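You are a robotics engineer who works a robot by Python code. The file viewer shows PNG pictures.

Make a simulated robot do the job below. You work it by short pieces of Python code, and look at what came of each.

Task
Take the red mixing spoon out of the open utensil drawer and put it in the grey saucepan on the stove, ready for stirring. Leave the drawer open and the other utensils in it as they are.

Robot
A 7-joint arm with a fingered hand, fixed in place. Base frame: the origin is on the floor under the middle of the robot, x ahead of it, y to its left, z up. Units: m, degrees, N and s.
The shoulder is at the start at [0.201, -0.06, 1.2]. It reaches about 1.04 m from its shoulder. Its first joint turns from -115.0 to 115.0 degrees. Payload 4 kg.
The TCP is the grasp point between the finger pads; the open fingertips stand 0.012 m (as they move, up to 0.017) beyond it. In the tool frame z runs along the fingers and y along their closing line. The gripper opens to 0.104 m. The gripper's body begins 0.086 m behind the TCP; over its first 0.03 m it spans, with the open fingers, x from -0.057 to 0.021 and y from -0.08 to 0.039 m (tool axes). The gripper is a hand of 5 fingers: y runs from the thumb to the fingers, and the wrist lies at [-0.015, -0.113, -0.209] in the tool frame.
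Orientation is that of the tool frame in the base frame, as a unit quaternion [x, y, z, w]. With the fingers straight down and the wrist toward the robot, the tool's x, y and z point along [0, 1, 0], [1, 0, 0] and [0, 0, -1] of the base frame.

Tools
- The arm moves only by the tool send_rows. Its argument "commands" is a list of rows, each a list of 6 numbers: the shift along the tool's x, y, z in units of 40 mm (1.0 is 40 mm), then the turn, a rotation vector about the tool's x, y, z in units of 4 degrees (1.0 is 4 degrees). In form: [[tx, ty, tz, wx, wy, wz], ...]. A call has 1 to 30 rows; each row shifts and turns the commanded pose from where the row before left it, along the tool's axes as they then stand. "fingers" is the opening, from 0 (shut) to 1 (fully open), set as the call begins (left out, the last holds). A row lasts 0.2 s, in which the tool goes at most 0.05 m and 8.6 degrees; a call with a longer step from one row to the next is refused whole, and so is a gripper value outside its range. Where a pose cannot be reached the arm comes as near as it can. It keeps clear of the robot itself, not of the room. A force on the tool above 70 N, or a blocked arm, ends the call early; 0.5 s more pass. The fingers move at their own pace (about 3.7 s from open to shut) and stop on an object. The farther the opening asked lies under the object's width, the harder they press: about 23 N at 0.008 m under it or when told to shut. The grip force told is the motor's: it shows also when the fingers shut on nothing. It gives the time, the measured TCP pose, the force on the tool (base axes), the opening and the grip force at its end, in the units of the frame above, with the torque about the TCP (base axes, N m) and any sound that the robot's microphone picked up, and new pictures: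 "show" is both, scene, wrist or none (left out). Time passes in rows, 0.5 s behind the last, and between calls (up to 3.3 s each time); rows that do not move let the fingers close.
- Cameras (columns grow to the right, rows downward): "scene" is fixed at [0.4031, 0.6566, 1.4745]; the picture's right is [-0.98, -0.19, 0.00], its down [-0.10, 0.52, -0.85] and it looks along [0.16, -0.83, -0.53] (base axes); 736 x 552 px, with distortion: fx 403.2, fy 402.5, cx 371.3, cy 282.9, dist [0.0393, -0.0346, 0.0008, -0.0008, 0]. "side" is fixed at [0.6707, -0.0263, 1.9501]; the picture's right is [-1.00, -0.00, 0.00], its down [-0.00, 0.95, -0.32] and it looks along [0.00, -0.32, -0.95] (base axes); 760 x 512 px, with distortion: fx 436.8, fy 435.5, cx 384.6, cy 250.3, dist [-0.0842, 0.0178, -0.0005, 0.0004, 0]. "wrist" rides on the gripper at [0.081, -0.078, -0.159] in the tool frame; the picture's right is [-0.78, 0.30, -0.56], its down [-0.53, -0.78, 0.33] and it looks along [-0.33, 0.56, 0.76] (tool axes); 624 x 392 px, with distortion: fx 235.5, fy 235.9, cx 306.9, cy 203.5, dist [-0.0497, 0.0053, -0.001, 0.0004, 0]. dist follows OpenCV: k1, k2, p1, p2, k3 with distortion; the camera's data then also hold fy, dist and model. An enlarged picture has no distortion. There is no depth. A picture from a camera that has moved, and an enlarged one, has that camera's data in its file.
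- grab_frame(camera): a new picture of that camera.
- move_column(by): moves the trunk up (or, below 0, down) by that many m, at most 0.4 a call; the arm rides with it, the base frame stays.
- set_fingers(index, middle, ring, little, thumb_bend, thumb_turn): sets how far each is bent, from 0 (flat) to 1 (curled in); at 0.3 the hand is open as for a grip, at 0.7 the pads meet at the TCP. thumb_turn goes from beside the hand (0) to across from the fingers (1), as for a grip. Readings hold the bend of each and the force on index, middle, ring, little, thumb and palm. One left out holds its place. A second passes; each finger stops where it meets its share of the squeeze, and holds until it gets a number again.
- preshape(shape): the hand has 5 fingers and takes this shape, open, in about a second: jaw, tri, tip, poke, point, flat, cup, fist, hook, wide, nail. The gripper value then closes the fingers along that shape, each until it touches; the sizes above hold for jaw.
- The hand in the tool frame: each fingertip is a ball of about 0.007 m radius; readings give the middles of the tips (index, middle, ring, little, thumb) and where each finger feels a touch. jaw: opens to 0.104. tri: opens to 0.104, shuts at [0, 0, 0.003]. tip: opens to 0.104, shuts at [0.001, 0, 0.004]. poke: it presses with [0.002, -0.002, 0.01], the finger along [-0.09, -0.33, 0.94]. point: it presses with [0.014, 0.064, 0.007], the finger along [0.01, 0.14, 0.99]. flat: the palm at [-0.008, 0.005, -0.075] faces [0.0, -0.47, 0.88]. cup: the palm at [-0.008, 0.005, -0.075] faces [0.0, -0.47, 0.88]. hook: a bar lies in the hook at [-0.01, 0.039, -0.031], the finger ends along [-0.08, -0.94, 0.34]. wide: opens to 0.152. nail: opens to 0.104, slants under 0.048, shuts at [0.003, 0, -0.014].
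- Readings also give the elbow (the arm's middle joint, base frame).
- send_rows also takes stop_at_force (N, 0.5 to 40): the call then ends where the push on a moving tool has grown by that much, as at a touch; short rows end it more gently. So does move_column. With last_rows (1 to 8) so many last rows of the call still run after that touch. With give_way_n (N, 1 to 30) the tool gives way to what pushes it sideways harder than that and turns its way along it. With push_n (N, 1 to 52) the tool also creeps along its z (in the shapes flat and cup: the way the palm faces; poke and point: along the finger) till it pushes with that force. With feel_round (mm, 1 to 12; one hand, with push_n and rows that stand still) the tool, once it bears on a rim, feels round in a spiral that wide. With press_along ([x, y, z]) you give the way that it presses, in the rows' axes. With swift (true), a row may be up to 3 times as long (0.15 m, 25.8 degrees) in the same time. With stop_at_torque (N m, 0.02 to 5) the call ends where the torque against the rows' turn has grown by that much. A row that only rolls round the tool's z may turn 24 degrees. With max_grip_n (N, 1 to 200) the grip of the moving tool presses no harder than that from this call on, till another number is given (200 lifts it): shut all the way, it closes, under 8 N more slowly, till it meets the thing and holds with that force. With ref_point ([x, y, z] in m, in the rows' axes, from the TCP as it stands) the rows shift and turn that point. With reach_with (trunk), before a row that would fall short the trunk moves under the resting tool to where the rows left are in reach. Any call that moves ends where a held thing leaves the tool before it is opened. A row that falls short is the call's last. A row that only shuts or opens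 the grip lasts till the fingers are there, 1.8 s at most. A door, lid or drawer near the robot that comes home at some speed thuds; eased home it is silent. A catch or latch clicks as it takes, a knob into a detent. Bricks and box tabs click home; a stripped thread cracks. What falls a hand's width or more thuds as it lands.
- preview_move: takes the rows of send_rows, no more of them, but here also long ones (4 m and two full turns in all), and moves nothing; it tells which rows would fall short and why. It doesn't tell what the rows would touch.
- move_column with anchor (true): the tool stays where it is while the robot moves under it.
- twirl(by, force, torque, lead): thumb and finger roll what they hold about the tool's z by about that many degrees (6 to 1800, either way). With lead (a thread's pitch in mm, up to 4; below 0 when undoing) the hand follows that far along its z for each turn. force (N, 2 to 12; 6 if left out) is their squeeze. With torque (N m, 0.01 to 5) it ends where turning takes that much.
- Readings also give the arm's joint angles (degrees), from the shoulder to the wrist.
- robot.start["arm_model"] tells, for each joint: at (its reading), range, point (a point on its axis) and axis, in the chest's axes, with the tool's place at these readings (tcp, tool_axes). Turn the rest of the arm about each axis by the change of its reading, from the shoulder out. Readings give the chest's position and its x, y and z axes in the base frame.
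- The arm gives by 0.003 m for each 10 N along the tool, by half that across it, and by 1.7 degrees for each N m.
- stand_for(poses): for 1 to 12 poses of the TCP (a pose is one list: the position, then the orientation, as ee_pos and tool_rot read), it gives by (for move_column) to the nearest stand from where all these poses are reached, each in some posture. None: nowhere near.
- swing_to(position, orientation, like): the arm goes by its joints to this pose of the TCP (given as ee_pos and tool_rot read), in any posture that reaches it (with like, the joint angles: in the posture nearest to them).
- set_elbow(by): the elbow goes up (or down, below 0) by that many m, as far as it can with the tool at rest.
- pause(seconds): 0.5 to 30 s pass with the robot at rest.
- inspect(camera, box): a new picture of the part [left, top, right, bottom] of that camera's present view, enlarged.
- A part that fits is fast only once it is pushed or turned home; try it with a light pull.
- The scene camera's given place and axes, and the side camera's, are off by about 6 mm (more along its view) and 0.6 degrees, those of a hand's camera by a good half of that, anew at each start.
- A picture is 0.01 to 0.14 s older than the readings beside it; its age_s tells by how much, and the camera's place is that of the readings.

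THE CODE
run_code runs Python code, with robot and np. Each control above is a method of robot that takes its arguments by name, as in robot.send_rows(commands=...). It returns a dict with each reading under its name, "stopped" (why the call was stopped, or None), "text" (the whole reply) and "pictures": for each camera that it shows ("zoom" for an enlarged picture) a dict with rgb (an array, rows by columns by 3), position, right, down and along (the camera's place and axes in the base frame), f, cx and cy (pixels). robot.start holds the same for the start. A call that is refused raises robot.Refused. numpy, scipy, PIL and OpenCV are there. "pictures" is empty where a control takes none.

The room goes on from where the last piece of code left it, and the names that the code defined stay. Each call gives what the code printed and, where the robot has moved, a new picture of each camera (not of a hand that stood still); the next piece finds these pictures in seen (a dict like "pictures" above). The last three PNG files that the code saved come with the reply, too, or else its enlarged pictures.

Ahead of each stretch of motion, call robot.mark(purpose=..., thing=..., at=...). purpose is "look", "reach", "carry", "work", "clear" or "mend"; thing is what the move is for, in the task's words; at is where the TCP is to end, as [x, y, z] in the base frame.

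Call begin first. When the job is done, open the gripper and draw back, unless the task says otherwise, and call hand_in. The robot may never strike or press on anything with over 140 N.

Request:
begin()

```text
The code runs in /workdir/runs/start0.
t: 0.0
ee_pos: [0.3182, -0.4902, 1.2854]
tool_rot: [0.707, 0.708, 0.0, 0.0]
contact_force: [0.0, 0.3, 0.3]
wrist_torque: [0.0, 0.0, 0.0]
finger_gap: 0.1036
grasp_force: 0.1
shape: jaw
bend: [0.3, 0.3, 0.3, 0.3, 0.3, 0.97]
finger forces: [0.0, 0.1, 0.0, 0.1, 0.0, 0.0]
fingertips: [[0.0058, 0.0582, 0.0031], [-0.0112, 0.0588, 0.0037], [-0.0276, 0.0589, -0.0006], [-0.043, 0.0564, -0.0184], [0.0001, -0.0598, 0.0016]]
joint angles: [83.0, 6.3, -7.2, 108.7, 40.5, 70.6, -106.1]
elbow: [0.2085, -0.1471, 1.6159]
trunk travel left (down, up): [-0.735, 0.175]
chest position: [0.2017, -0.0021, 1.2006]
chest axes: [[1.0, 0.0, -0.0005], [0.0, 1.0, 0.0008], [0.0005, -0.0008, 1.0]]
at 0 s; pictures: scene, wrist, side
```

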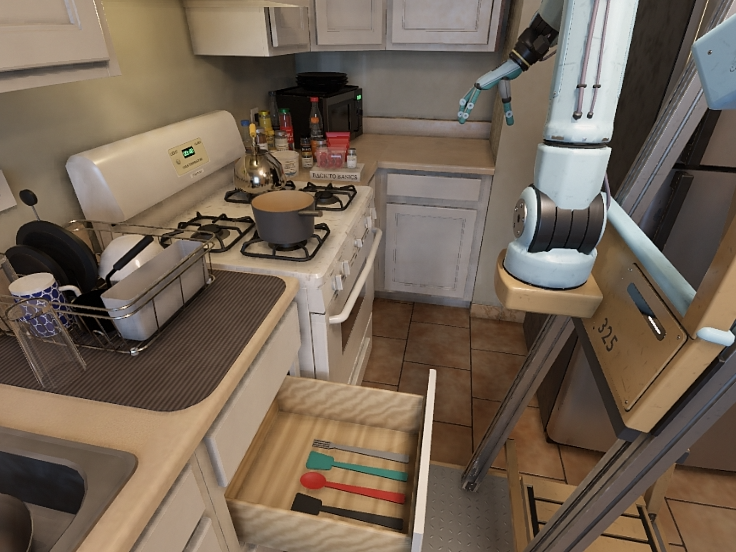

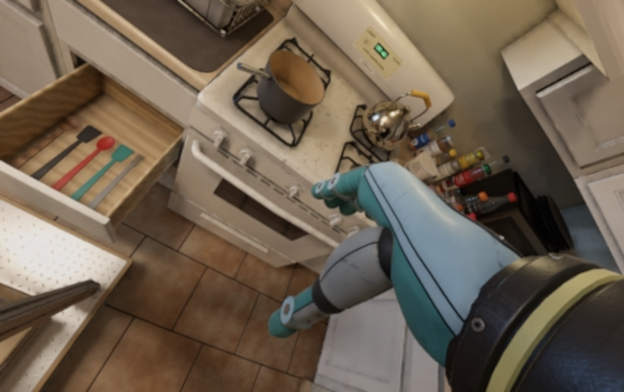

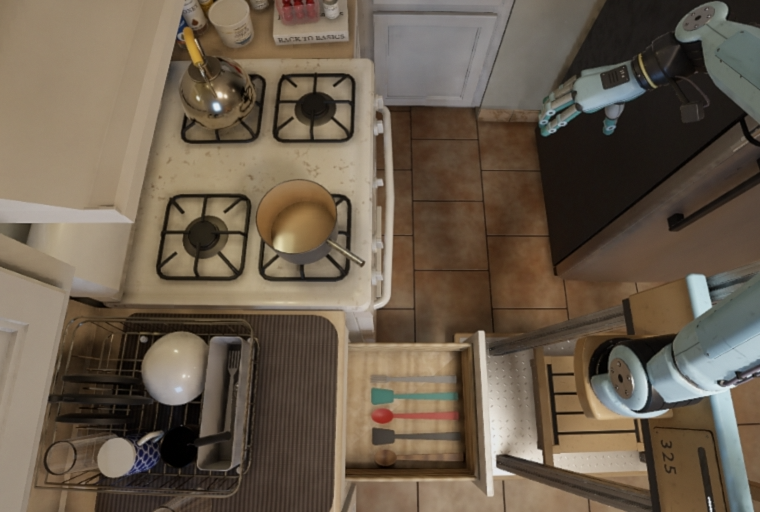

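```python
print(robot.start.keys())
print(robot.start['arm_model'])
for k,p in robot.start['pictures'].items():
    print(k,{a:b for a,b in p.items() if a!='rgb'})
z1=robot.inspect(camera='side',box=[340,350,500,490])
z2=robot.inspect(camera='scene',box=[270,410,440,540])
z3=robot.inspect(camera='side',box=[240,160,380,290])
print(z1['text']); print({a:b for a,b in z1['pictures']['zoom'].items() if a!='rgb'}, z1['pictures']['zoom']['rgb'].shape)
```

```text
dict_keys(['stopped', 'text', 't', 'ee_pos', 'tool_rot', 'contact_force', 'wrist_torque', 'finger_gap', 'grasp_force', 'shape', 'bend', 'finger forces', 'fingertips', 'joint angles', 'elbow', 'trunk travel left (down, up)', 'chest position', 'chest axes', 'pictures', 'arm_model'])
{'at': [82.96, 6.34, -7.23, 108.73, 40.53, 70.56, -106.06], 'range': [[-112.0, 112.0], [-18.0, 155.0], [-147.0, 147.0], [2.0, 147.0], [-164.0, 164.0], [-115.0, 115.0], [-172.0, 172.0]], 'point': [[-0.0005, -0.0591, -0.0995], [-0.0005, -0.059, 0.0005], [0.0011, -0.0729, 0.1269], [0.0048, -0.145, 0.4176], [0.0043, -0.271, 0.4031], [0.0023, -0.5028, 0.2951], [0.0444, -0.5028, 0.2393]], 'axis': [[0.0005, -0.0008, -1.0], [0.9925, 0.1226, 0.0004], [0.0131, -0.1089, 0.994], [0.9999, -0.0025, -0.0135], [-0.008, -0.9065, -0.4222], [0.7672, -0.2764, 0.5788], [0.6021, -0.0006, -0.7984]], 'slides': [False, False, False, False, False, False, False], 'tcp': [0.1158, -0.4879, 0.086], 'tool_axes': [[0.0001, 1.0, -0.0007], [1.0, -0.0001, 0.0004], [0.0004, -0.0007, -1.0]]}
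scene {'position': array([0.4031, 0.6566, 1.4745]), 'right': array([-0.9815, -0.1914,  0.    ]), 'down': array([-0.1022,  0.5242, -0.8454]), 'along': array([ 0.1618, -0.8298, -0.5341]), 'f': 403.2, 'cx': 371.3, 'cy': 282.9, 'fy': 402.5, 'dist': array([ 0.0393, -0.0346,  0.0008, -0.0008,  0.    ]), 'model': 'radial', 'age_s': 0.05}
wrist {'position': array([ 0.2384, -0.4076,  1.4429]), 'right': array([ 0.2959, -0.7762,  0.5567]), 'down': array([-0.7775, -0.5342, -0.3316]), 'along': array([ 0.5549, -0.3347, -0.7617]), 'f': 235.5, 'cx': 306.9, 'cy': 203.5, 'fy': 235.9, 'dist': array([-0.0497,  0.0053, -0.001 ,  0.0004,  0.    ]), 'model': 'radial', 'age_s': 0.044}
side {'position': array([ 0.6707, -0.0263,  1.9501]), 'right': array([-1.e+00, -1.e-04,  0.e+00]), 'down': array([-1.000e-04,  9.462e-01, -3.235e-01]), 'along': array([ 0.    , -0.3235, -0.9462]), 'f': 436.8, 'cx': 384.6, 'cy': 250.3, 'fy': 435.5, 'dist': array([-0.0842,  0.0178, -0.0005,  0.0004,  0.    ]), 'model': 'radial', 'age_s': 0.049}
3.46 times; it has an f, cx and cy of its own
{'position': array([ 0.6707, -0.0263,  1.9501]), 'right': array([-1.e+00, -1.e-04,  0.e+00]), 'down': array([-1.000e-04,  9.462e-01, -3.235e-01]), 'along': array([ 0.    , -0.3235, -0.9462]), 'f': 1511.4, 'cx': 253.4, 'cy': -348.0, 'age_s': 0.049} (511, 760, 3)
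at 0 s; pictures: 002_zoom.png, 003_zoom.png, 004_zoom.png
```

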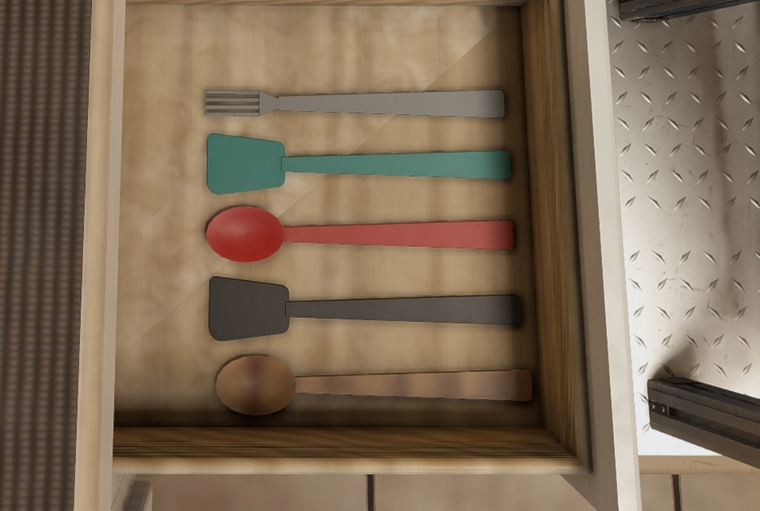

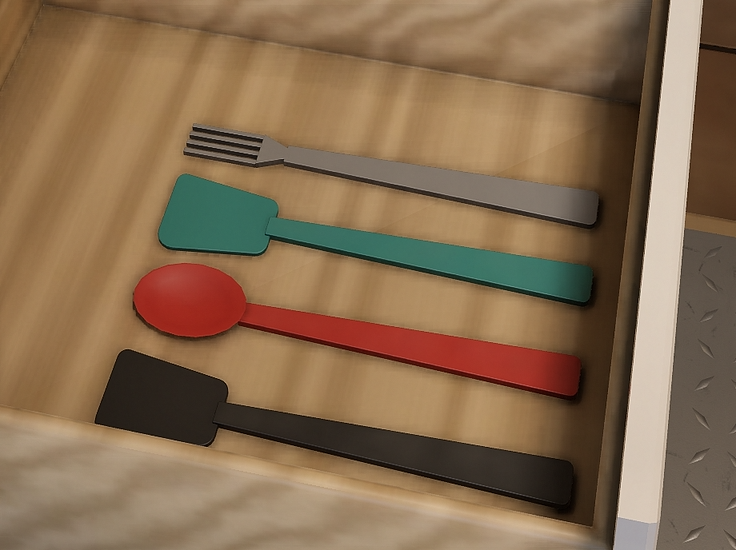

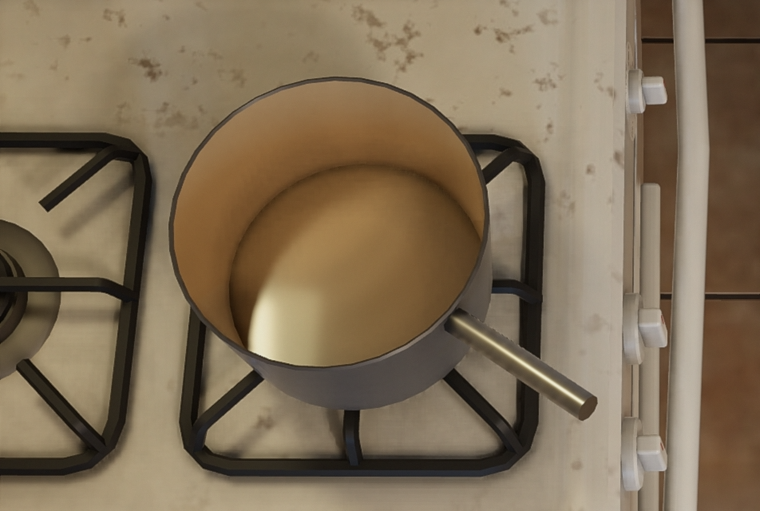

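```python
import cv2
from scipy.spatial.transform import Rotation as Rot
from PIL import Image
def ray(p,u,v):
    f=p['f']; fy=p.get('fy',f)
    if 'dist' in p and p['dist'] is not None:
        K=np.array([[f,0,p['cx']],[0,fy,p['cy']],[0,0,1.]])
        x,y=cv2.undistortPoints(np.array([[[u,v]]],float),K,np.array(p['dist'],float))[0,0]
    else:
        x,y=(u-p['cx'])/f,(v-p['cy'])/fy
    d=np.array(p['along'])+x*np.array(p['right'])+y*np.array(p['down'])
    return np.array(p['position'],float),d/np.linalg.norm(d)
def proj(p,X):
    X=np.atleast_2d(X)-np.array(p['position'])
    c=np.stack([X@p['right'],X@p['down'],X@p['along']],1)
    f=p['f']; fy=p.get('fy',f)
    K=np.array([[f,0,p['cx']],[0,fy,p['cy']],[0,0,1.]])
    d=np.array(p['dist'],float) if p.get('dist') is not None else np.zeros(5)
    return cv2.projectPoints(c,np.zeros(3),np.zeros(3),K,d)[0][:,0]
def tri(*rs):
    A=np.zeros((3,3));b=np.zeros(3)
    for o,d in rs:
        M=np.eye(3)-np.outer(d,d);A+=M;b+=M@o
    X=np.linalg.solve(A,b)
    return X,[float(np.linalg.norm(np.cross(X-o,d))) for o,d in rs]
def atz(r,z):
    o,d=r; return o+d*(z-o[2])/d[2]
np.set_printoptions(precision=4,suppress=True)
A=z1['pictures']['zoom'];B=z2['pictures']['zoom'];C=z3['pictures']['zoom']
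for n,a,b in [('red tip',(206,234),(133,294)),('red neck',(284,234),(245,313)),('red end',(514,235),(580,374)),('red end c1',(513,221),(580,356)),('red end c2',(514,249),(578,394)),
 ('green end',(510,164),(592,283)),('green neck',(282,163),(268,226)),('black neck',(286,309),(217,413)),('black end',(521,310),(573,481)),('fork end',(504,103),(598,207)),('fork tip',(205,91),(193,124))]:
    print(n,*tri(ray(A,*a),ray(B,*b)))
z4=robot.inspect(camera='scene',box=[230,170,350,270]); D=z4['pictures']['zoom']
z5=robot.inspect(camera='scene',box=[200,350,460,552]); E=z5['pictures']['zoom']
z6=robot.inspect(camera='wrist',box=[10,100,170,220]); F=z6['pictures']['zoom']
```

```text
red tip [0.7218 0.0354 0.3997] [0.006316105357554992, 0.006316105357555059]
red neck [0.6464 0.0349 0.4007] [0.005434426397104624, 0.0054344263971046365]
red end [0.4271 0.0351 0.4037] [0.00555093440471789, 0.005550934404717812]
red end c1 [0.4279 0.0228 0.403 ] [0.006239414999562638, 0.00623941499956261]
red end c2 [0.4272 0.0475 0.4026] [0.005125112554693273, 0.0051251125546932915]
green end [ 0.4269 -0.0291  0.4007] [0.005551560905512095, 0.005551560905512315]
green neck [ 0.6485 -0.0294  0.3991] [0.006034987292580511, 0.006034987292580658]
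black neck [0.6449 0.101  0.4009] [0.005439487167999737, 0.005439487167999681]
black end [0.4236 0.1009 0.4036] [0.005047999025534091, 0.005047999025534082]
fork end [ 0.4295 -0.086   0.4   ] [0.005461185212589836, 0.0054611852125897664]
fork tip [ 0.7237 -0.0966  0.3997] [0.005762184346973503, 0.005762184346973551]
at 0 s; pictures: 005_zoom.png, 006_zoom.png, 007_zoom.png
```

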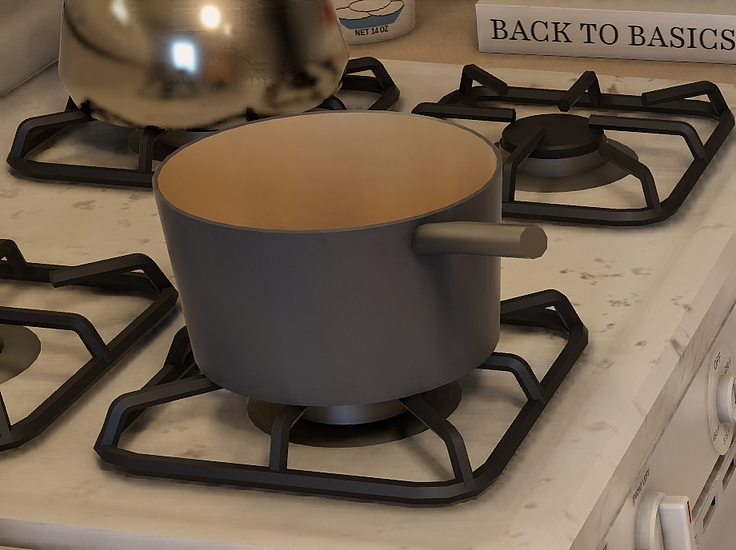

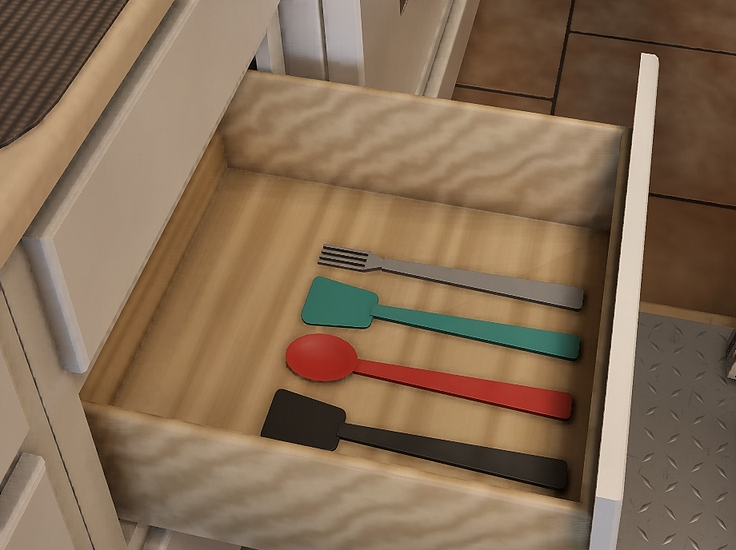

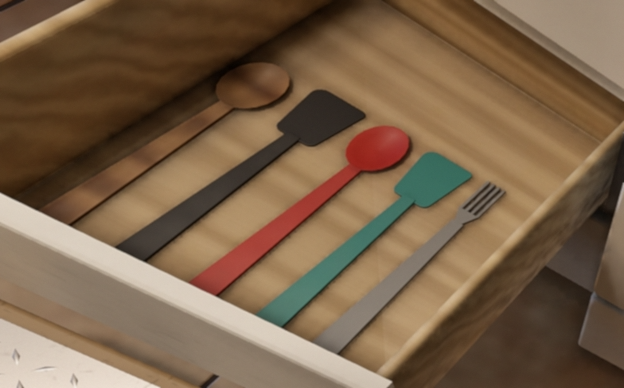

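```python
for n,a,b,f in [('red neck',(284,234),(245,313),(356,167)),('green neck',(282,163),(268,226),(410,198)),('black neck',(286,309),(217,413),(295,136)),('fork tip',(205,91),(193,124),(505,191))]:
    print(n,*tri(ray(A,*a),ray(B,*b),ray(F,*f)))
    print('  AF',*tri(ray(A,*a),ray(F,*f)),' BF',*tri(ray(B,*b),ray(F,*f)))
print('handle end',*tri(ray(C,588,407),ray(D,533,241)))
print('handle root',*tri(ray(C,455,321),ray(D,420,238)))
z7=robot.inspect(camera='scene',box=[290,455,355,505]); G=z7['pictures']['zoom']
z8=robot.inspect(camera='scene',box=[355,470,420,520]); H=z8['pictures']['zoom']
z9=robot.inspect(camera='side',box=[320,310,520,510]); I=z9['pictures']['zoom']
print(z7['text'])
```

```text
red neck [0.6465 0.0345 0.3997] [0.0053816802134591495, 0.005505626816137731, 0.0002880724174307152]
  AF [0.6423 0.0316 0.4079] [0.0012319049187757755, 0.0012319049187755901]  BF [0.65   0.0354 0.3967] [0.0023177100597822076, 0.0023177100597828112]
green neck [ 0.6479 -0.0293  0.3983] [0.00551443977740116, 0.006597595988438575, 0.0013916139755106689]
  AF [ 0.6431 -0.0318  0.4062] [0.00026391264794261844, 0.0002639126479425903]  BF [ 0.6513 -0.0282  0.3954] [0.0035541433240155926, 0.003554143324015435]
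black neck [0.6445 0.1005 0.3983] [0.004859510955755946, 0.006132139267302105, 0.0013775555918300701]
  AF [0.6405 0.0981 0.4035] [0.0007811380803724499, 0.0007811380803725987]  BF [0.6477 0.1013 0.3956] [0.0034248815098826923, 0.0034248815098827765]
fork tip [ 0.7234 -0.0971  0.3978] [0.00524175646219199, 0.006348822872873024, 0.0012521854009429375]
  AF [ 0.7185 -0.099   0.4046] [0.00046664129633189425, 0.00046664129633181163]  BF [ 0.7271 -0.0965  0.3948] [0.0033714074671046565, 0.003371407467104656]
handle end [ 0.7215 -0.2985  1.0602] [0.0047518333282532, 0.004751833328253085]
handle root [ 0.8018 -0.3592  1.0307] [0.005775499529871069, 0.005775499529870882]
11.15 times; it has an f, cx and cy of its own
at 0 s; pictures: 008_zoom.png, 009_zoom.png, 010_zoom.png
```

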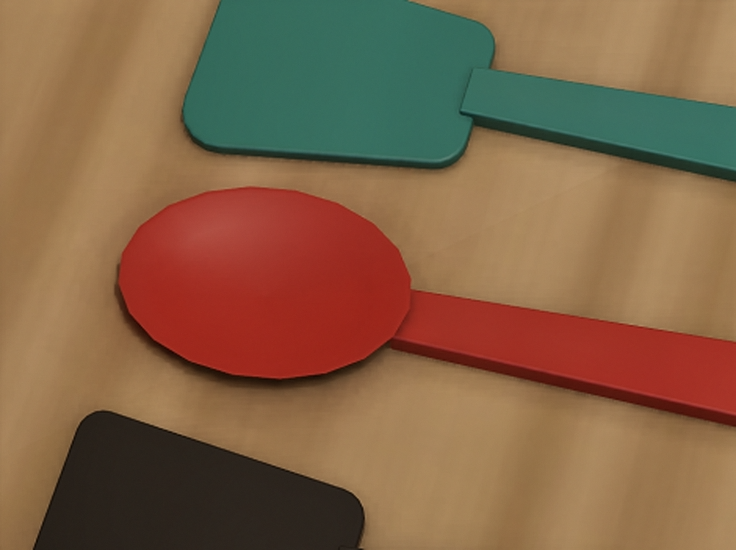

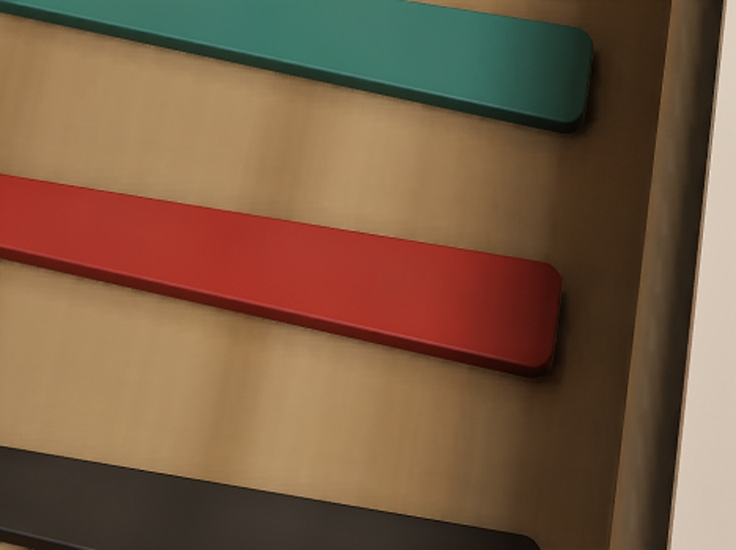

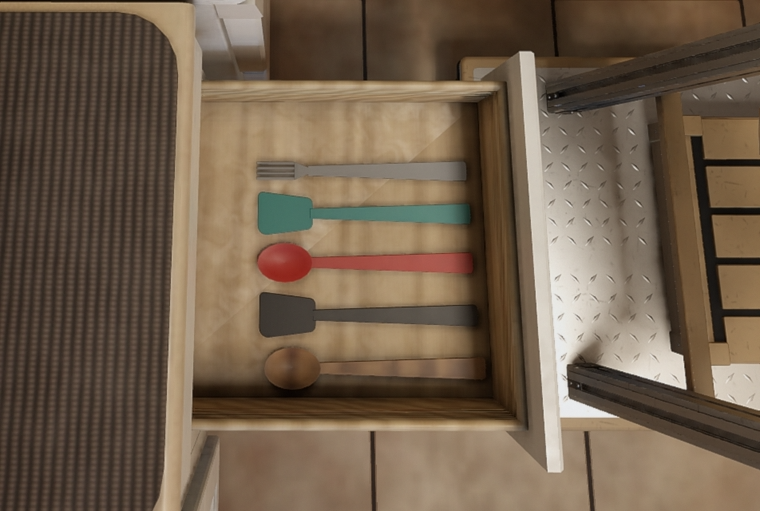

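```python
print('front top far corner',*tri(ray(I,526,52),ray(E,649,54)))
print('front top near corner',*tri(ray(I,555,471),ray(E,609,499)))
print('side wall far top at front',*tri(ray(I,503,84),ray(E,627,127)))
print('floor far corner front',*tri(ray(I,478,103),ray(E,610,231)))
print('side wall near top at front',*tri(ray(I,517,420),ray(E,583,503)))
for z in (0.88,0.9,0.92): print('counter edge',atz(ray(I,193,20),z),atz(ray(I,180,480),z))
from scipy.optimize import least_squares
rimC=[(169,232),(178,182),(207,133),(243,104),(290,83),(335,76),(385,85),(430,106),(465,140),(486,185),(489,225),(475,280),(447,318),(400,349),(355,365),(310,368),(265,359),(220,336),(187,298)]
rimD=[(152,181),(165,157),(215,132),(290,114),(355,110),(430,117),(480,135),(502,160),(490,187),(440,213),(380,227),(300,233),(230,227),(175,209)]
def fitc(p,pts,z):
    P=np.array([atz(ray(p,*q),z) for q in pts])
    r=least_squares(lambda c:np.linalg.norm(P[:,:2]-c[:2],axis=1)-c[2],[0.85,-0.4,0.1])
    return r.x,np.std(r.fun)
for z in (1.0,1.02,1.04,1.05,1.06,1.08):
    print(z,fitc(C,rimC,z),fitc(D,rimD,z))
botD=[(197,365),(215,385),(260,401),(320,406),(390,400),(450,383),(485,362),(498,342)]
botC=[(265,378),(300,400),(350,409),(400,402),(445,373),(490,290)]
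inC=[(230,290),(240,240),(275,197),(320,172),(365,165),(420,176),(460,205),(478,235),(245,343)]
for z in (0.91,0.92,0.93,0.94,0.95,0.96):
    print(z,fitc(D,botD,z),fitc(C,botC,z),fitc(C,inC,z))
```

```text
front top far corner [ 0.3871 -0.2161  0.6416] [0.005500629999358212, 0.005500629999358445]
front top near corner [0.3872 0.2366 0.6426] [0.004427616318903256, 0.004427616318903223]
side wall far top at front [ 0.4018 -0.1868  0.5601] [0.005669754251922287, 0.005669754251922274]
floor far corner front [ 0.4081 -0.1787  0.3971] [0.006625582608108222, 0.00662558260810815]
side wall near top at front [0.4071 0.2007 0.5565] [0.002901290680037571, 0.002901290680037653]
counter edge [ 0.7694 -0.2148  0.88  ] [0.7687 0.195  0.88  ]
counter edge [ 0.7675 -0.2113  0.9   ] [0.7669 0.1909 0.9   ]
counter edge [ 0.7657 -0.2078  0.92  ] [0.765  0.1868 0.92  ]
1.0 (array([ 0.8802, -0.4392,  0.0973]), np.float64(0.0009078847692689477)) (array([ 0.9238, -0.5188,  0.1012]), np.float64(0.001539215388787079))
1.02 (array([ 0.8758, -0.4305,  0.0952]), np.float64(0.0008887734174265853)) (array([ 0.9019, -0.4692,  0.0969]), np.float64(0.00147433802782663))
1.04 (array([ 0.8714, -0.4218,  0.0932]), np.float64(0.0008696620655842738)) (array([ 0.8799, -0.4197,  0.0926]), np.float64(0.0014094606668661584))
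1.05 (array([ 0.8692, -0.4174,  0.0921]), np.float64(0.0008601063896631075)) (array([ 0.8689, -0.3949,  0.0905]), np.float64(0.001377021986385895))
1.06 (array([ 0.867 , -0.4131,  0.0911]), np.float64(0.0008505507137419626)) (array([ 0.858 , -0.3701,  0.0884]), np.float64(0.001344583305905771))
1.08 (array([ 0.8625, -0.4044,  0.0891]), np.float64(0.0008314393618996534)) (array([ 0.836 , -0.3206,  0.0841]), np.float64(0.0012797059449451802))
0.91 (array([-239.6506,  604.2597,  650.7686]), np.float64(0.0252954880925656)) (array([ 0.8775, -0.4315,  0.0867]), np.float64(0.0004693817096518377)) (array([ 0.8782, -0.4341,  0.0842]), np.float64(0.0005041370074588911))
0.92 (array([ 0.8973, -0.4575,  0.0887]), np.float64(0.0006312177759223489)) (array([ 0.8755, -0.4276,  0.0858]), np.float64(0.0004648688579098621)) (array([ 0.8762, -0.4302,  0.0834]), np.float64(0.0004992900022914887))
0.93 (array([ 0.8884, -0.4374,  0.0871]), np.float64(0.000619834227213832)) (array([ 0.8736, -0.4237,  0.085 ]), np.float64(0.0004603560061680993)) (array([ 0.8742, -0.4263,  0.0826]), np.float64(0.0004944429971241341))
0.94 (array([ 0.8795, -0.4173,  0.0855]), np.float64(0.0006084506785037177)) (array([ 0.8716, -0.4198,  0.0842]), np.float64(0.00045584315442641734)) (array([ 0.8722, -0.4223,  0.0818]), np.float64(0.0004895959919588455))
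0.95 (array([ 0.8705, -0.3973,  0.0839]), np.float64(0.0005970671297947618)) (array([ 0.8696, -0.4159,  0.0833]), np.float64(0.0004513303026847453)) (array([ 0.8702, -0.4184,  0.0809]), np.float64(0.0004847489867898082))
0.96 (array([ 0.8616, -0.3772,  0.0823]), np.float64(0.0005856835810855299)) (array([ 0.8676, -0.412 ,  0.0825]), np.float64(0.0004468174509835566)) (array([ 0.8682, -0.4145,  0.0801]), np.float64(0.00047990198162207705))
at 0 s; pictures: none, as the robot has not moved
```

```python
from scipy.spatial.transform import Slerp
def Rdown(yaw):  # yaw=0: tool y along +x
    return Rot.from_euler('z',yaw,degrees=True)*Rot.from_matrix(np.array([[0,1,0],[1,0,0],[0,0,-1.]]).T)
def rows_from(p0,R0,poses):
    rows=[];p=np.array(p0,float);R=R0
    for q,Q in poses:
        d=R.inv().apply(np.array(q)-p); w=(R.inv()*Q).as_rotvec(degrees=True)
        rows.append([float(v) for v in list(d/0.04)+list(w/4)]);p=np.array(q,float);R=Q
    return rows
def bez(P,t):
    P=[np.array(a,float) for a in P]
    while len(P)>1: P=[(1-t)*a+t*b for a,b in zip(P[:-1],P[1:])]
    return P[0]
def ease(n,ramp=4):
    v=np.array([min(1,(i+0.7)/ramp,(n-i-0.3)/ramp) for i in range(n)]);return np.cumsum(v)/v.sum()
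def path(P,R0,R1,n,r0=0,r1=1,ramp=4):
    ts=np.linspace(0,1,400);X=np.array([bez(P,t) for t in ts]);s=np.r_[0,np.cumsum(np.linalg.norm(np.diff(X,axis=0),axis=1))]
    sl=Slerp([0,1],Rot.concatenate([R0,R1]));out=[]
    for e in ease(n,ramp):
        t=np.interp(e*s[-1],s,ts);out.append((bez(P,t),sl(float(np.clip((e-r0)/(r1-r0),0,1)))))
    return out
def chk(rows):
    a=np.array(rows);print(len(a),'rows, max step',np.linalg.norm(a[:,:3],axis=1).max()*0.04,'max turn',np.linalg.norm(a[:,3:],axis=1).max()*4)
def pose(r): return np.array(r['ee_pos'],float),Rot.from_quat(r['tool_rot'])
p0,R0=pose(robot.start)
Rg=Rdown(90)
print(Rg.as_matrix())
pre=np.array([0.553,0.034,0.50])
ps=path([p0,[0.52,-0.33,1.15],[0.553,0.034,0.95],pre],R0,Rg,28,0,0.8)
rows=rows_from(p0,R0,ps);chk(rows)
for q,_ in ps[::3]: print(q)
print(robot.preview_move(commands=rows+[[0,0,2.4,0,0,0]])['text'])
for yaw in (90,60,30,0):
  for tilt in (35,45):
    Rp=Rdown(yaw)*Rot.from_euler('y',tilt,degrees=True)
    b=Rp.apply([-1,0,0]); h=b.copy();h[2]=0;h/=np.linalg.norm(h)
    tip=np.array([0.875,-0.421,0.95])+0.07*h
    tcp=tip-0.17*b
    print(yaw,tilt,b,tcp,robot.stand_for(poses=[list(tcp)+list(Rp.as_quat()),list(tcp+[0,0,0.15])+list(Rp.as_quat()),[0.553,0.034,0.40]+list(Rg.as_quat())])['text'])
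```

```text
[[-1.  0.  0.]
 [ 0.  1.  0.]
 [ 0.  0. -1.]]
28 rows, max step 0.0425003333497589 max turn 4.606506996902757
[ 0.3233 -0.4861  1.2819]
[ 0.3767 -0.4332  1.2401]
[ 0.4378 -0.3447  1.172 ]
[ 0.4816 -0.2529  1.0951]
[ 0.5121 -0.1654  1.0077]
[ 0.5322 -0.0882  0.9084]
[ 0.5444 -0.0271  0.7974]
[0.5506 0.0137 0.6769]
[0.5528 0.0322 0.5542]
[0.553 0.034 0.5  ]
would fall short: row 29 (row 29: the arm would meet the robot's body; short by 0.072 m and 0.0 degrees; another posture of the arm reaches the last pose; with reach_with the robot looks for a place from which the rows are in reach)
fingertips at the last pose, as now bent (base frame): [[0.547, 0.093, 0.401], [0.564, 0.094, 0.4], [0.581, 0.094, 0.404], [0.596, 0.092, 0.423], [0.553, -0.024, 0.402]]
90 35 [ 0.8192 -0.     -0.5736] [ 0.8057 -0.421   1.0475] by: None
90 45 [ 0.7071 -0.     -0.7071] [ 0.8248 -0.421   1.0702] by: None
60 35 [ 0.7094 -0.4096 -0.5736] [ 0.815  -0.3864  1.0475] by: None
60 45 [ 0.6124 -0.3536 -0.7071] [ 0.8315 -0.3959  1.0702] by: None
30 35 [ 0.4096 -0.7094 -0.5736] [ 0.8404 -0.361   1.0475] by: None
30 45 [ 0.3536 -0.6124 -0.7071] [ 0.8499 -0.3775  1.0702] by: None
0 35 [ 0.     -0.8192 -0.5736] [ 0.875  -0.3517  1.0475] by: -0.1
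0 45 [ 0.     -0.7071 -0.7071] [ 0.875  -0.3708  1.0702] by: -0.1
at 0 s; pictures: scene, wrist, side
```

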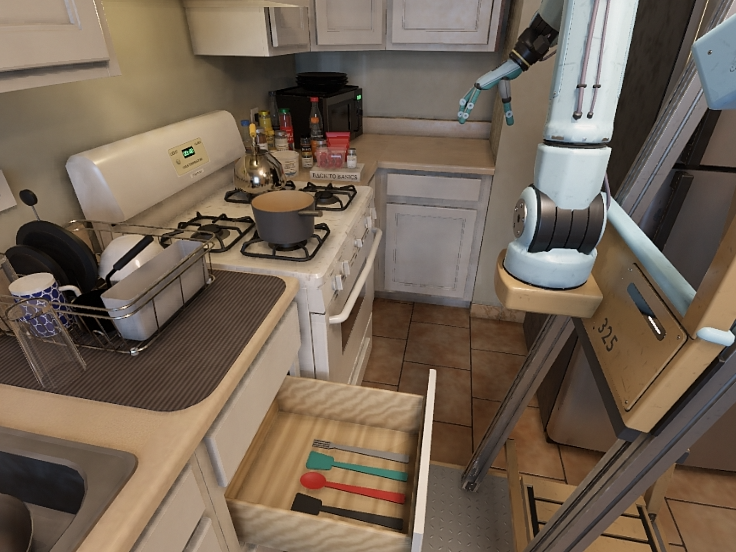

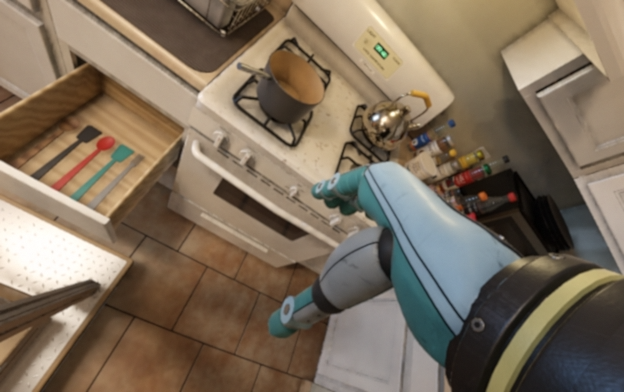

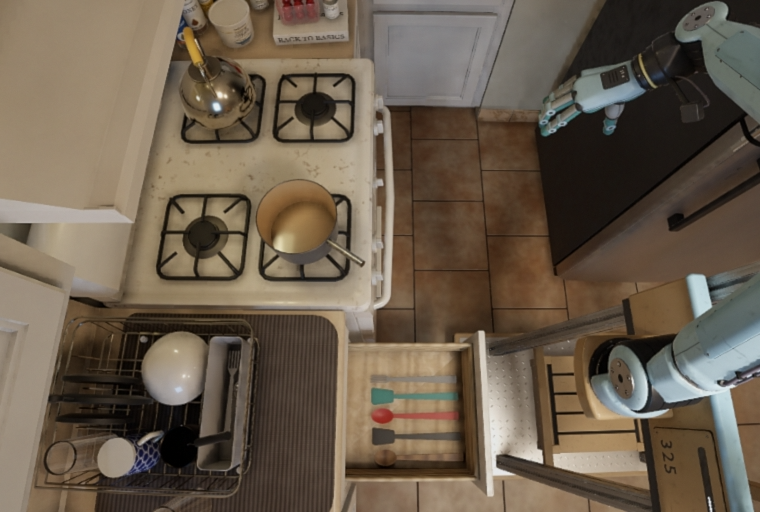

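```python
am=robot.start['arm_model'];q0=np.array(am['at']);PT=np.array(am['point']);AX=np.array(am['axis']);AX/=np.linalg.norm(AX,axis=1)[:,None];RG=np.array(am['range'])
chest0=np.array(robot.start['chest position'])
def fk(q,dz=0):
    R=np.eye(3);t=np.zeros(3);pts=[]
    for i in range(7):
        pts.append(R@PT[i]+t)
        Ri=Rot.from_rotvec(AX[i]*np.radians(q[i]-q0[i])).as_matrix()
        t=t+R@(PT[i]-Ri@PT[i]);R=R@Ri
    c=chest0+[0,0,dz]
    return R@np.array(am['tcp'])+t+c,Rot.from_matrix(R@np.array(am['tool_axes']).T),np.array(pts)+c
def ik(p,Q,qi,dz=0,w=0.0003):
    def f(q):
        a,b,_=fk(q,dz);return np.r_[(a-p)*10,(b*Q.inv()).as_rotvec()*3,(q-qi)*w]
    r=least_squares(f,np.clip(qi,RG[:,0]+.01,RG[:,1]-.01),bounds=(RG[:,0],RG[:,1]))
    return r.x,np.linalg.norm(r.fun[:3])/10,np.degrees(np.linalg.norm(r.fun[3:6])/3)
np.set_printoptions(precision=3,suppress=True,linewidth=200)
for dz in (0,-0.1,-0.15,-0.2):
    q=q0.copy()
    pp=p0+[0,0,dz]
    for a,b in path([pp,[0.52,-0.33,1.15+dz],[0.553,0.034,0.95],pre],R0,Rg,28,0,0.8): q,e1,e2=ik(a,b,q,dz)
    print(dz,'pre',q,e1,e2)
    q,e1,e2=ik(np.array([0.553,0.034,0.40]),Rg,q,dz);print(dz,'grasp',q,e1,e2,'elbow',fk(q,dz)[2][3],'wrist',fk(q,dz)[2][5:])
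for z in (0.40,0.38): print(robot.stand_for(poses=[[0.553,0.034,z]+list(Rg.as_quat())])['text'])
for yaw in (30,15,0,-15,-30,-45):
  for tilt in (35,):
    Rp=Rdown(yaw)*Rot.from_euler('y',tilt,degrees=True)
    b=Rp.apply([-1,0,0]); h=b.copy();h[2]=0;h/=np.linalg.norm(h)
    tip=np.array([0.875,-0.421,0.95])+0.07*h
    tcp=tip-0.17*b
    print(yaw,tilt,tcp,robot.stand_for(poses=[list(tcp)+list(Rp.as_quat()),list(tcp+[0,0,0.13])+list(Rp.as_quat())])['text'])
    for dz in (-0.15,):
        for up in (0,0.13):
            q,e1,e2=ik(tcp+[0,0,up],Rp,np.array([30,50,0,60,0,40,-90.]),dz);print('   ',dz,up,q,round(e1,4),round(e2,2),fk(q,dz)[2][3],fk(q,dz)[2][5])
```

```text
0 pre [  34.655  108.261   27.656   92.085   43.471    3.09  -172.   ] 4.44921980070439e-07 8.465968017983836e-05
0 grasp [  27.617  119.461   23.657   71.503   42.595   13.218 -169.17 ] 9.35753940955303e-06 0.0016733871920798964 elbow [ 0.52  -0.21   0.961] wrist [[ 0.568 -0.079  0.609]
 [ 0.568 -0.037  0.553]]
-0.1 pre [  38.738   97.632   31.668  107.862   46.091   -3.33  -172.   ] 2.5963819960951336e-07 3.5284059757882294e-05
-0.1 grasp [  34.657  108.262   27.657   92.086   43.47     3.088 -172.   ] 5.068754892082573e-06 0.000830726600724062 elbow [ 0.534 -0.269  0.935] wrist [[ 0.568 -0.079  0.609]
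 [ 0.568 -0.037  0.553]]
-0.15 pre [  39.986   92.036   33.783  114.487   48.737   -5.168 -172.   ] 2.1825417780784772e-07 2.4961854412583524e-05
-0.15 grasp [  37.     102.989   29.638  100.433   44.298   -0.569 -172.   ] 3.982008398921745e-06 0.0005382442788816427 elbow [ 0.537 -0.289  0.922] wrist [[ 0.568 -0.079  0.609]
 [ 0.568 -0.037  0.553]]
-0.2 pre [  40.747   85.988   35.904  120.353   52.218   -5.9   -172.   ] 2.1604555186571726e-07 3.587960080379176e-05
-0.2 grasp [  38.738   97.632   31.669  107.862   46.091   -3.331 -172.   ] 3.341299471389131e-06 0.00038271420518712953 elbow [ 0.539 -0.305  0.911] wrist [[ 0.568 -0.079  0.609]
 [ 0.568 -0.037  0.553]]
by: -0.1
by: -0.1
30 35 [ 0.84  -0.361  1.048] by: None
    -0.15 0 [ 43.624  61.99   19.527  36.676  31.064  92.467 -51.953] 0.0 0.01 [ 0.494 -0.322  1.217] [ 0.808 -0.532  1.21 ]
    -0.15 0.13 [ 40.298  64.243  23.017  11.597  30.133 107.945 -37.33 ] 0.0118 1.51 [ 0.515 -0.306  1.202] [ 0.794 -0.524  1.336]
15 35 [ 0.857 -0.354  1.048] by: 0.0
    -0.15 0 [ 45.246  53.81   17.506  53.145  36.464  75.012 -47.892] 0.0 0.0 [ 0.466 -0.312  1.271] [ 0.782 -0.511  1.21 ]
    -0.15 0.13 [ 43.223  53.588  18.986  33.406  33.705  89.238 -34.148] 0.0 0.01 [ 0.475 -0.301  1.273] [ 0.782 -0.511  1.34 ]
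0 35 [ 0.875 -0.352  1.048] by: 0.0
    -0.15 0 [ 44.875  47.853  15.315  64.471  41.88   59.711 -42.907] 0.0 0.0 [ 0.45  -0.294  1.307] [ 0.762 -0.484  1.21 ]
    -0.15 0.13 [ 43.094  44.735  14.164  49.969  38.189  72.173 -29.834] 0.0 0.0 [ 0.446 -0.277  1.325] [ 0.762 -0.484  1.34 ]
-15 35 [ 0.893 -0.354  1.048] by: 0.0
    -0.15 0 [ 42.731  43.235  12.556  72.826  46.959  45.504 -36.9  ] 0.0 0.0 [ 0.441 -0.271  1.333] [ 0.749 -0.453  1.21 ]
    -0.15 0.13 [ 40.095  38.833   8.867  60.153  41.08   57.952 -22.665] 0.0 0.0 [ 0.432 -0.247  1.357] [ 0.749 -0.453  1.34 ]
-30 35 [ 0.91  -0.361  1.048] by: 0.0
    -0.15 0 [ 38.501  39.834   8.411  78.641  50.906  32.405 -28.86 ] 0.0 0.0 [ 0.441 -0.244  1.352] [ 0.745 -0.419  1.21 ]
    -0.15 0.13 [ 34.394  34.837   1.854  66.799  41.732  45.622 -12.303] 0.0 0.0 [ 0.429 -0.215  1.376] [ 0.745 -0.419  1.34 ]
-45 35 [ 0.924 -0.372  1.048] by: 0.0
    -0.15 0 [ 30.625  37.792   0.075  81.965  52.795  21.619 -16.862] 0.0 0.0 [ 0.452 -0.209  1.362] [ 0.75  -0.385  1.21 ]
    -0.15 0.13 [25.226 32.904 -8.99  70.485 39.57  36.087  2.386] 0.0 0.0 [ 0.437 -0.179  1.386] [ 0.75  -0.385  1.34 ]
at 0 s; pictures: scene, wrist, side
```

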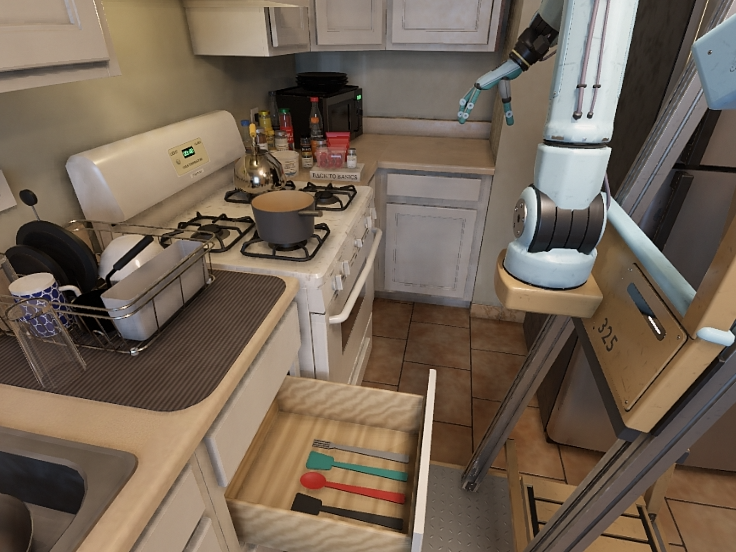

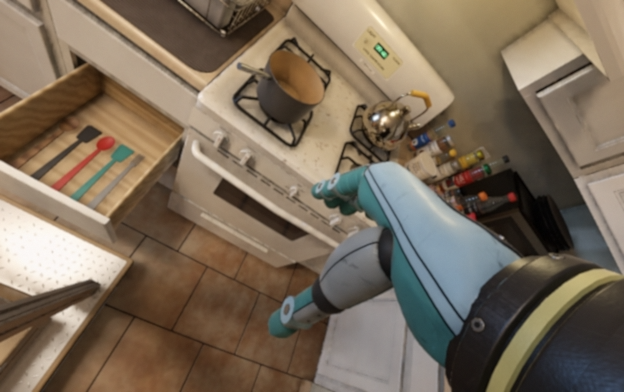

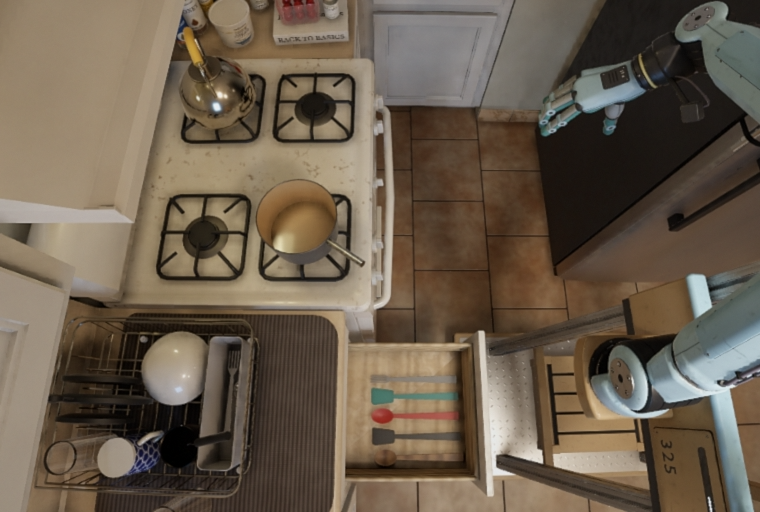

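```python
robot.mark(purpose='reach',thing='red mixing spoon',at=[0.553,0.034,0.40])
r=robot.preshape(shape='nail');print(r['text'])
r=robot.move_column(by=-0.15);print(r['text'])
p,R=pose(r)
pre=np.array([0.553,0.034,0.47])
ps=path([p,[0.52,-0.28,1.03],[0.553,0.034,0.98],[0.553,0.034,0.75],pre],R,Rg,26,0,0.7)
rows=rows_from(p,R,ps);chk(rows)
for q,_ in ps[::2]: print(q)
print(robot.preview_move(commands=rows+[[0,0,2.2,0,0,0]])['text'])
```

```text
t: 0.9
ee_pos: [0.3186, -0.4902, 1.2856]
tool_rot: [0.707, 0.708, 0.001, -0.001]
contact_force: [0.5, 0.3, -0.3]
wrist_torque: [-0.01, 0.02, -0.02]
finger_gap: 0.1035
grasp_force: 0.1
shape: nail
bend: [0.31, 0.9, 0.92, 0.92, 0.3, 0.97]
finger forces: [0.0, 0.1, 0.1, 0.0, 0.0, 0.0]
fingertips: [[0.0, 0.0589, 0.0026], [-0.0093, -0.0029, -0.0428], [-0.0254, -0.007, -0.0494], [-0.0356, -0.009, -0.0554], [0.0001, -0.0598, 0.0016]]
joint angles: [82.9, 6.4, -7.2, 108.7, 40.5, 70.6, -105.9]
elbow: [0.2085, -0.1471, 1.6159]
trunk travel left (down, up): [-0.735, 0.175]
chest position: [0.2017, -0.0021, 1.2006]
chest axes: [[1.0, 0.0, -0.0005], [0.0, 1.0, 0.0008], [0.0005, -0.0008, 1.0]]
t: 3.3
ee_pos: [0.3192, -0.4903, 1.1352]
tool_rot: [0.707, 0.708, -0.001, -0.001]
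contact_force: [0.2, 0.0, -0.7]
wrist_torque: [0.01, 0.02, 0.0]
finger_gap: 0.1037
grasp_force: 0.1
shape: nail
bend: [0.3, 0.93, 0.95, 0.96, 0.3, 0.97]
finger forces: [0.0, 0.1, 0.1, 0.0, 0.1, 0.0]
fingertips: [[0.0006, 0.058, 0.0021], [-0.0093, -0.0032, -0.0474], [-0.0245, -0.0076, -0.0549], [-0.036, -0.008, -0.0616], [0.0003, -0.0601, 0.0019]]
joint angles: [71.6, 6.9, -23.5, 108.4, 41.5, 74.1, -110.2]
elbow: [0.242, -0.147, 1.4643]
trunk travel left (down, up): [-0.585, 0.325]
chest position: [0.2299, 0.0003, 1.0498]
chest axes: [[1.0, 0.0, -0.0006], [0.0, 1.0, 0.0008], [0.0006, -0.0008, 1.0]]
26 rows, max step 0.04434797354261925 max turn 5.734638469730502
[ 0.324 -0.485  1.133]
[ 0.354 -0.45   1.116]
[ 0.401 -0.385  1.088]
[ 0.442 -0.312  1.058]
[ 0.477 -0.238  1.025]
[ 0.504 -0.164  0.984]
[ 0.525 -0.096  0.931]
[ 0.539 -0.039  0.865]
[0.548 0.    0.786]
[0.551 0.022 0.7  ]
[0.553 0.031 0.612]
[0.553 0.034 0.527]
[0.553 0.034 0.478]
every row is in reach
fingertips at the last pose, as now bent (base frame): [[0.555, 0.093, 0.381], [0.564, 0.032, 0.43], [0.58, 0.027, 0.438], [0.591, 0.027, 0.445], [0.555, -0.025, 0.381]]
at 3 s; pictures: scene, wrist, side
```

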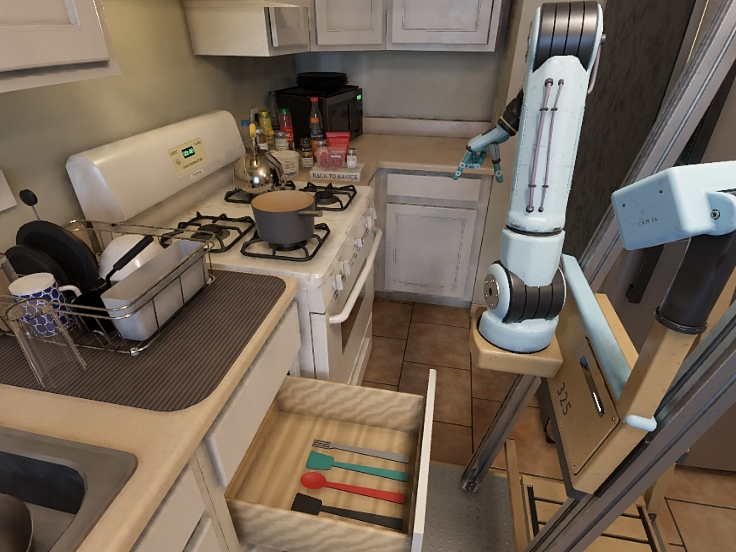

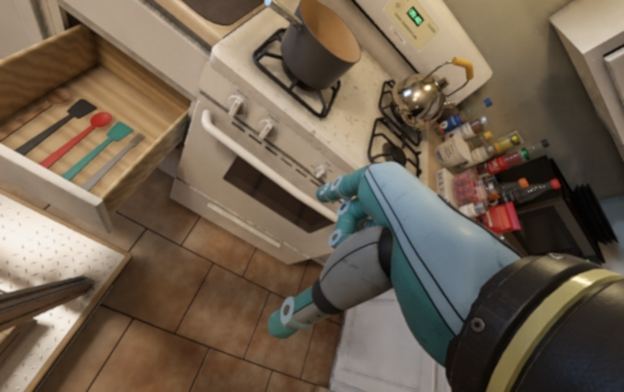

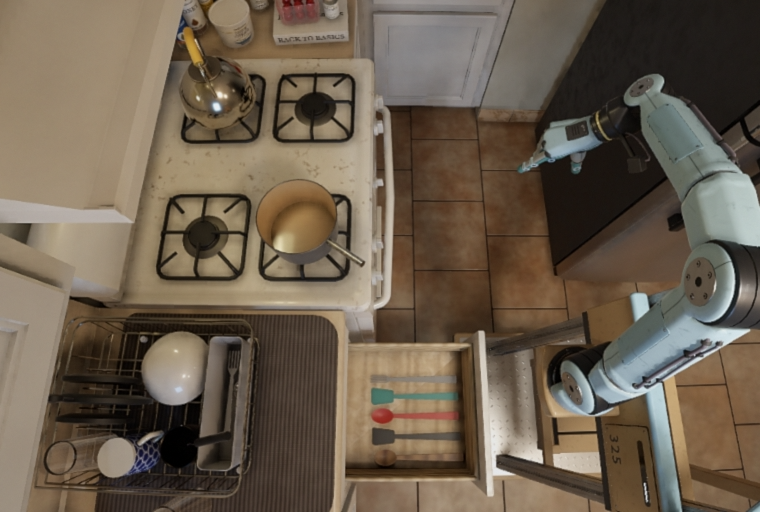

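```python
S=seen['scene'];T=seen['side'];W=seen['wrist']
oh=tri(ray(S,340,319),ray(T,386,300),ray(W,207,122));print('oven handle near end',oh)
print('stove corner',tri(ray(S,318,278),ray(T,368,306),ray(W,213,50)))
print('knob',tri(ray(S,339,283),ray(T,379,278),ray(W,236,106)))
chest0=np.array(r['chest position'])
q=np.array(r['joint angles'])
print(fk(q)[0],r['ee_pos'])
for i,(a,b) in enumerate(ps+[(np.array([0.553,0.034,0.39]),Rg)]):
    q,e1,e2=ik(a,b,q)
    if i%2==0: print(i,q.round(0),fk(q)[2][3],fk(q)[2][5])
```

```text
oven handle near end (array([ 0.677, -0.288,  0.733]), [0.008987686998242733, 0.01121087748837155, 0.0050004065200477035])
stove corner (array([ 0.718, -0.235,  0.904]), [0.007562583067942544, 0.008772449293226061, 0.003310383886849487])
knob (array([ 0.692, -0.331,  0.832]), [0.005065043864072565, 0.0061965629965529696, 0.006391481773652755])
[ 0.319 -0.488  1.137] [0.3192, -0.4903, 1.1352]
0 [  71.    7.  -23.  109.   41.   74. -111.] [ 0.243 -0.147  1.467] [ 0.212 -0.502  1.342]
2 [  68.    5.  -21.  114.   41.   72. -113.] [ 0.242 -0.13   1.47 ] [ 0.244 -0.48   1.326]
4 [  64.    1.  -16.  123.   40.   68. -118.] [ 0.24  -0.105  1.474] [ 0.299 -0.435  1.298]
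6 [  58.   -1.  -11.  131.   41.   64. -122.] [ 0.238 -0.087  1.475] [ 0.352 -0.381  1.268]
8 [  52.   -2.   -5.  138.   44.   59. -126.] [ 0.242 -0.08   1.475] [ 0.402 -0.324  1.234]
10 [  45.    1.    2.  143.   49.   52. -132.] [ 0.263 -0.09   1.474] [ 0.448 -0.263  1.193]
12 [  38.    9.   10.  146.   57.   44. -142.] [ 0.314 -0.117  1.464] [ 0.49  -0.204  1.14 ]
14 [  33.   22.   17.  146.   67.   34. -156.] [ 0.398 -0.153  1.43 ] [ 0.526 -0.153  1.074]
16 [  29.   38.   21.  142.   74.   25. -172.] [ 0.492 -0.186  1.36 ] [ 0.557 -0.114  0.995]
18 [  44.   63.   41.  138.   63.   -1. -172.] [ 0.529 -0.313  1.213] [ 0.566 -0.092  0.909]
20 [  46.   80.   40.  131.   54.  -10. -172.] [ 0.542 -0.345  1.091] [ 0.568 -0.082  0.821]
22 [  45.   91.   36.  121.   47.  -11. -172.] [ 0.545 -0.341  1.008] [ 0.568 -0.08   0.736]
24 [  44.   97.   34.  115.   43.   -9. -172.] [ 0.545 -0.332  0.967] [ 0.568 -0.079  0.687]
26 [  41.  106.   30.  102.   40.   -4. -172.] [ 0.542 -0.306  0.901] [ 0.568 -0.079  0.599]
at 3 s; pictures: none, as the robot has not moved
```

```python
r=robot.send_rows(commands=rows,fingers=0.34,show='both');print(r['text'])
```

```text
t: 9.9
ee_pos: [0.554, 0.0348, 0.4714]
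tool_rot: [-0.001, 1.0, -0.002, 0.0]
contact_force: [-0.3, -0.4, 0.1]
wrist_torque: [0.0, -0.01, 0.0]
finger_gap: 0.0359
grasp_force: 0.2
shape: nail
bend: [0.68, 0.93, 0.95, 0.96, 0.47, 1.0]
finger forces: [0.0, 0.1, 0.0, 0.0, 0.0, 0.0]
fingertips: [[0.0015, 0.025, -0.0139], [-0.0093, -0.0032, -0.0474], [-0.0252, -0.0076, -0.0548], [-0.0371, -0.0076, -0.0612], [0.0016, -0.0265, -0.0151]]
joint angles: [41.1, 95.9, 31.7, 114.5, 25.4, -7.4, -152.1]
elbow: [0.5559, -0.318, 0.9738]
joints allow a turn about the tool's z of: [30.0, -220.0]
trunk travel left (down, up): [-0.585, 0.325]
chest position: [0.2302, 0.0005, 1.0501]
chest axes: [[1.0, 0.0, -0.001], [0.0, 1.0, 0.0006], [0.001, -0.0006, 1.0]]
at 10 s; pictures: scene, wrist, side
```

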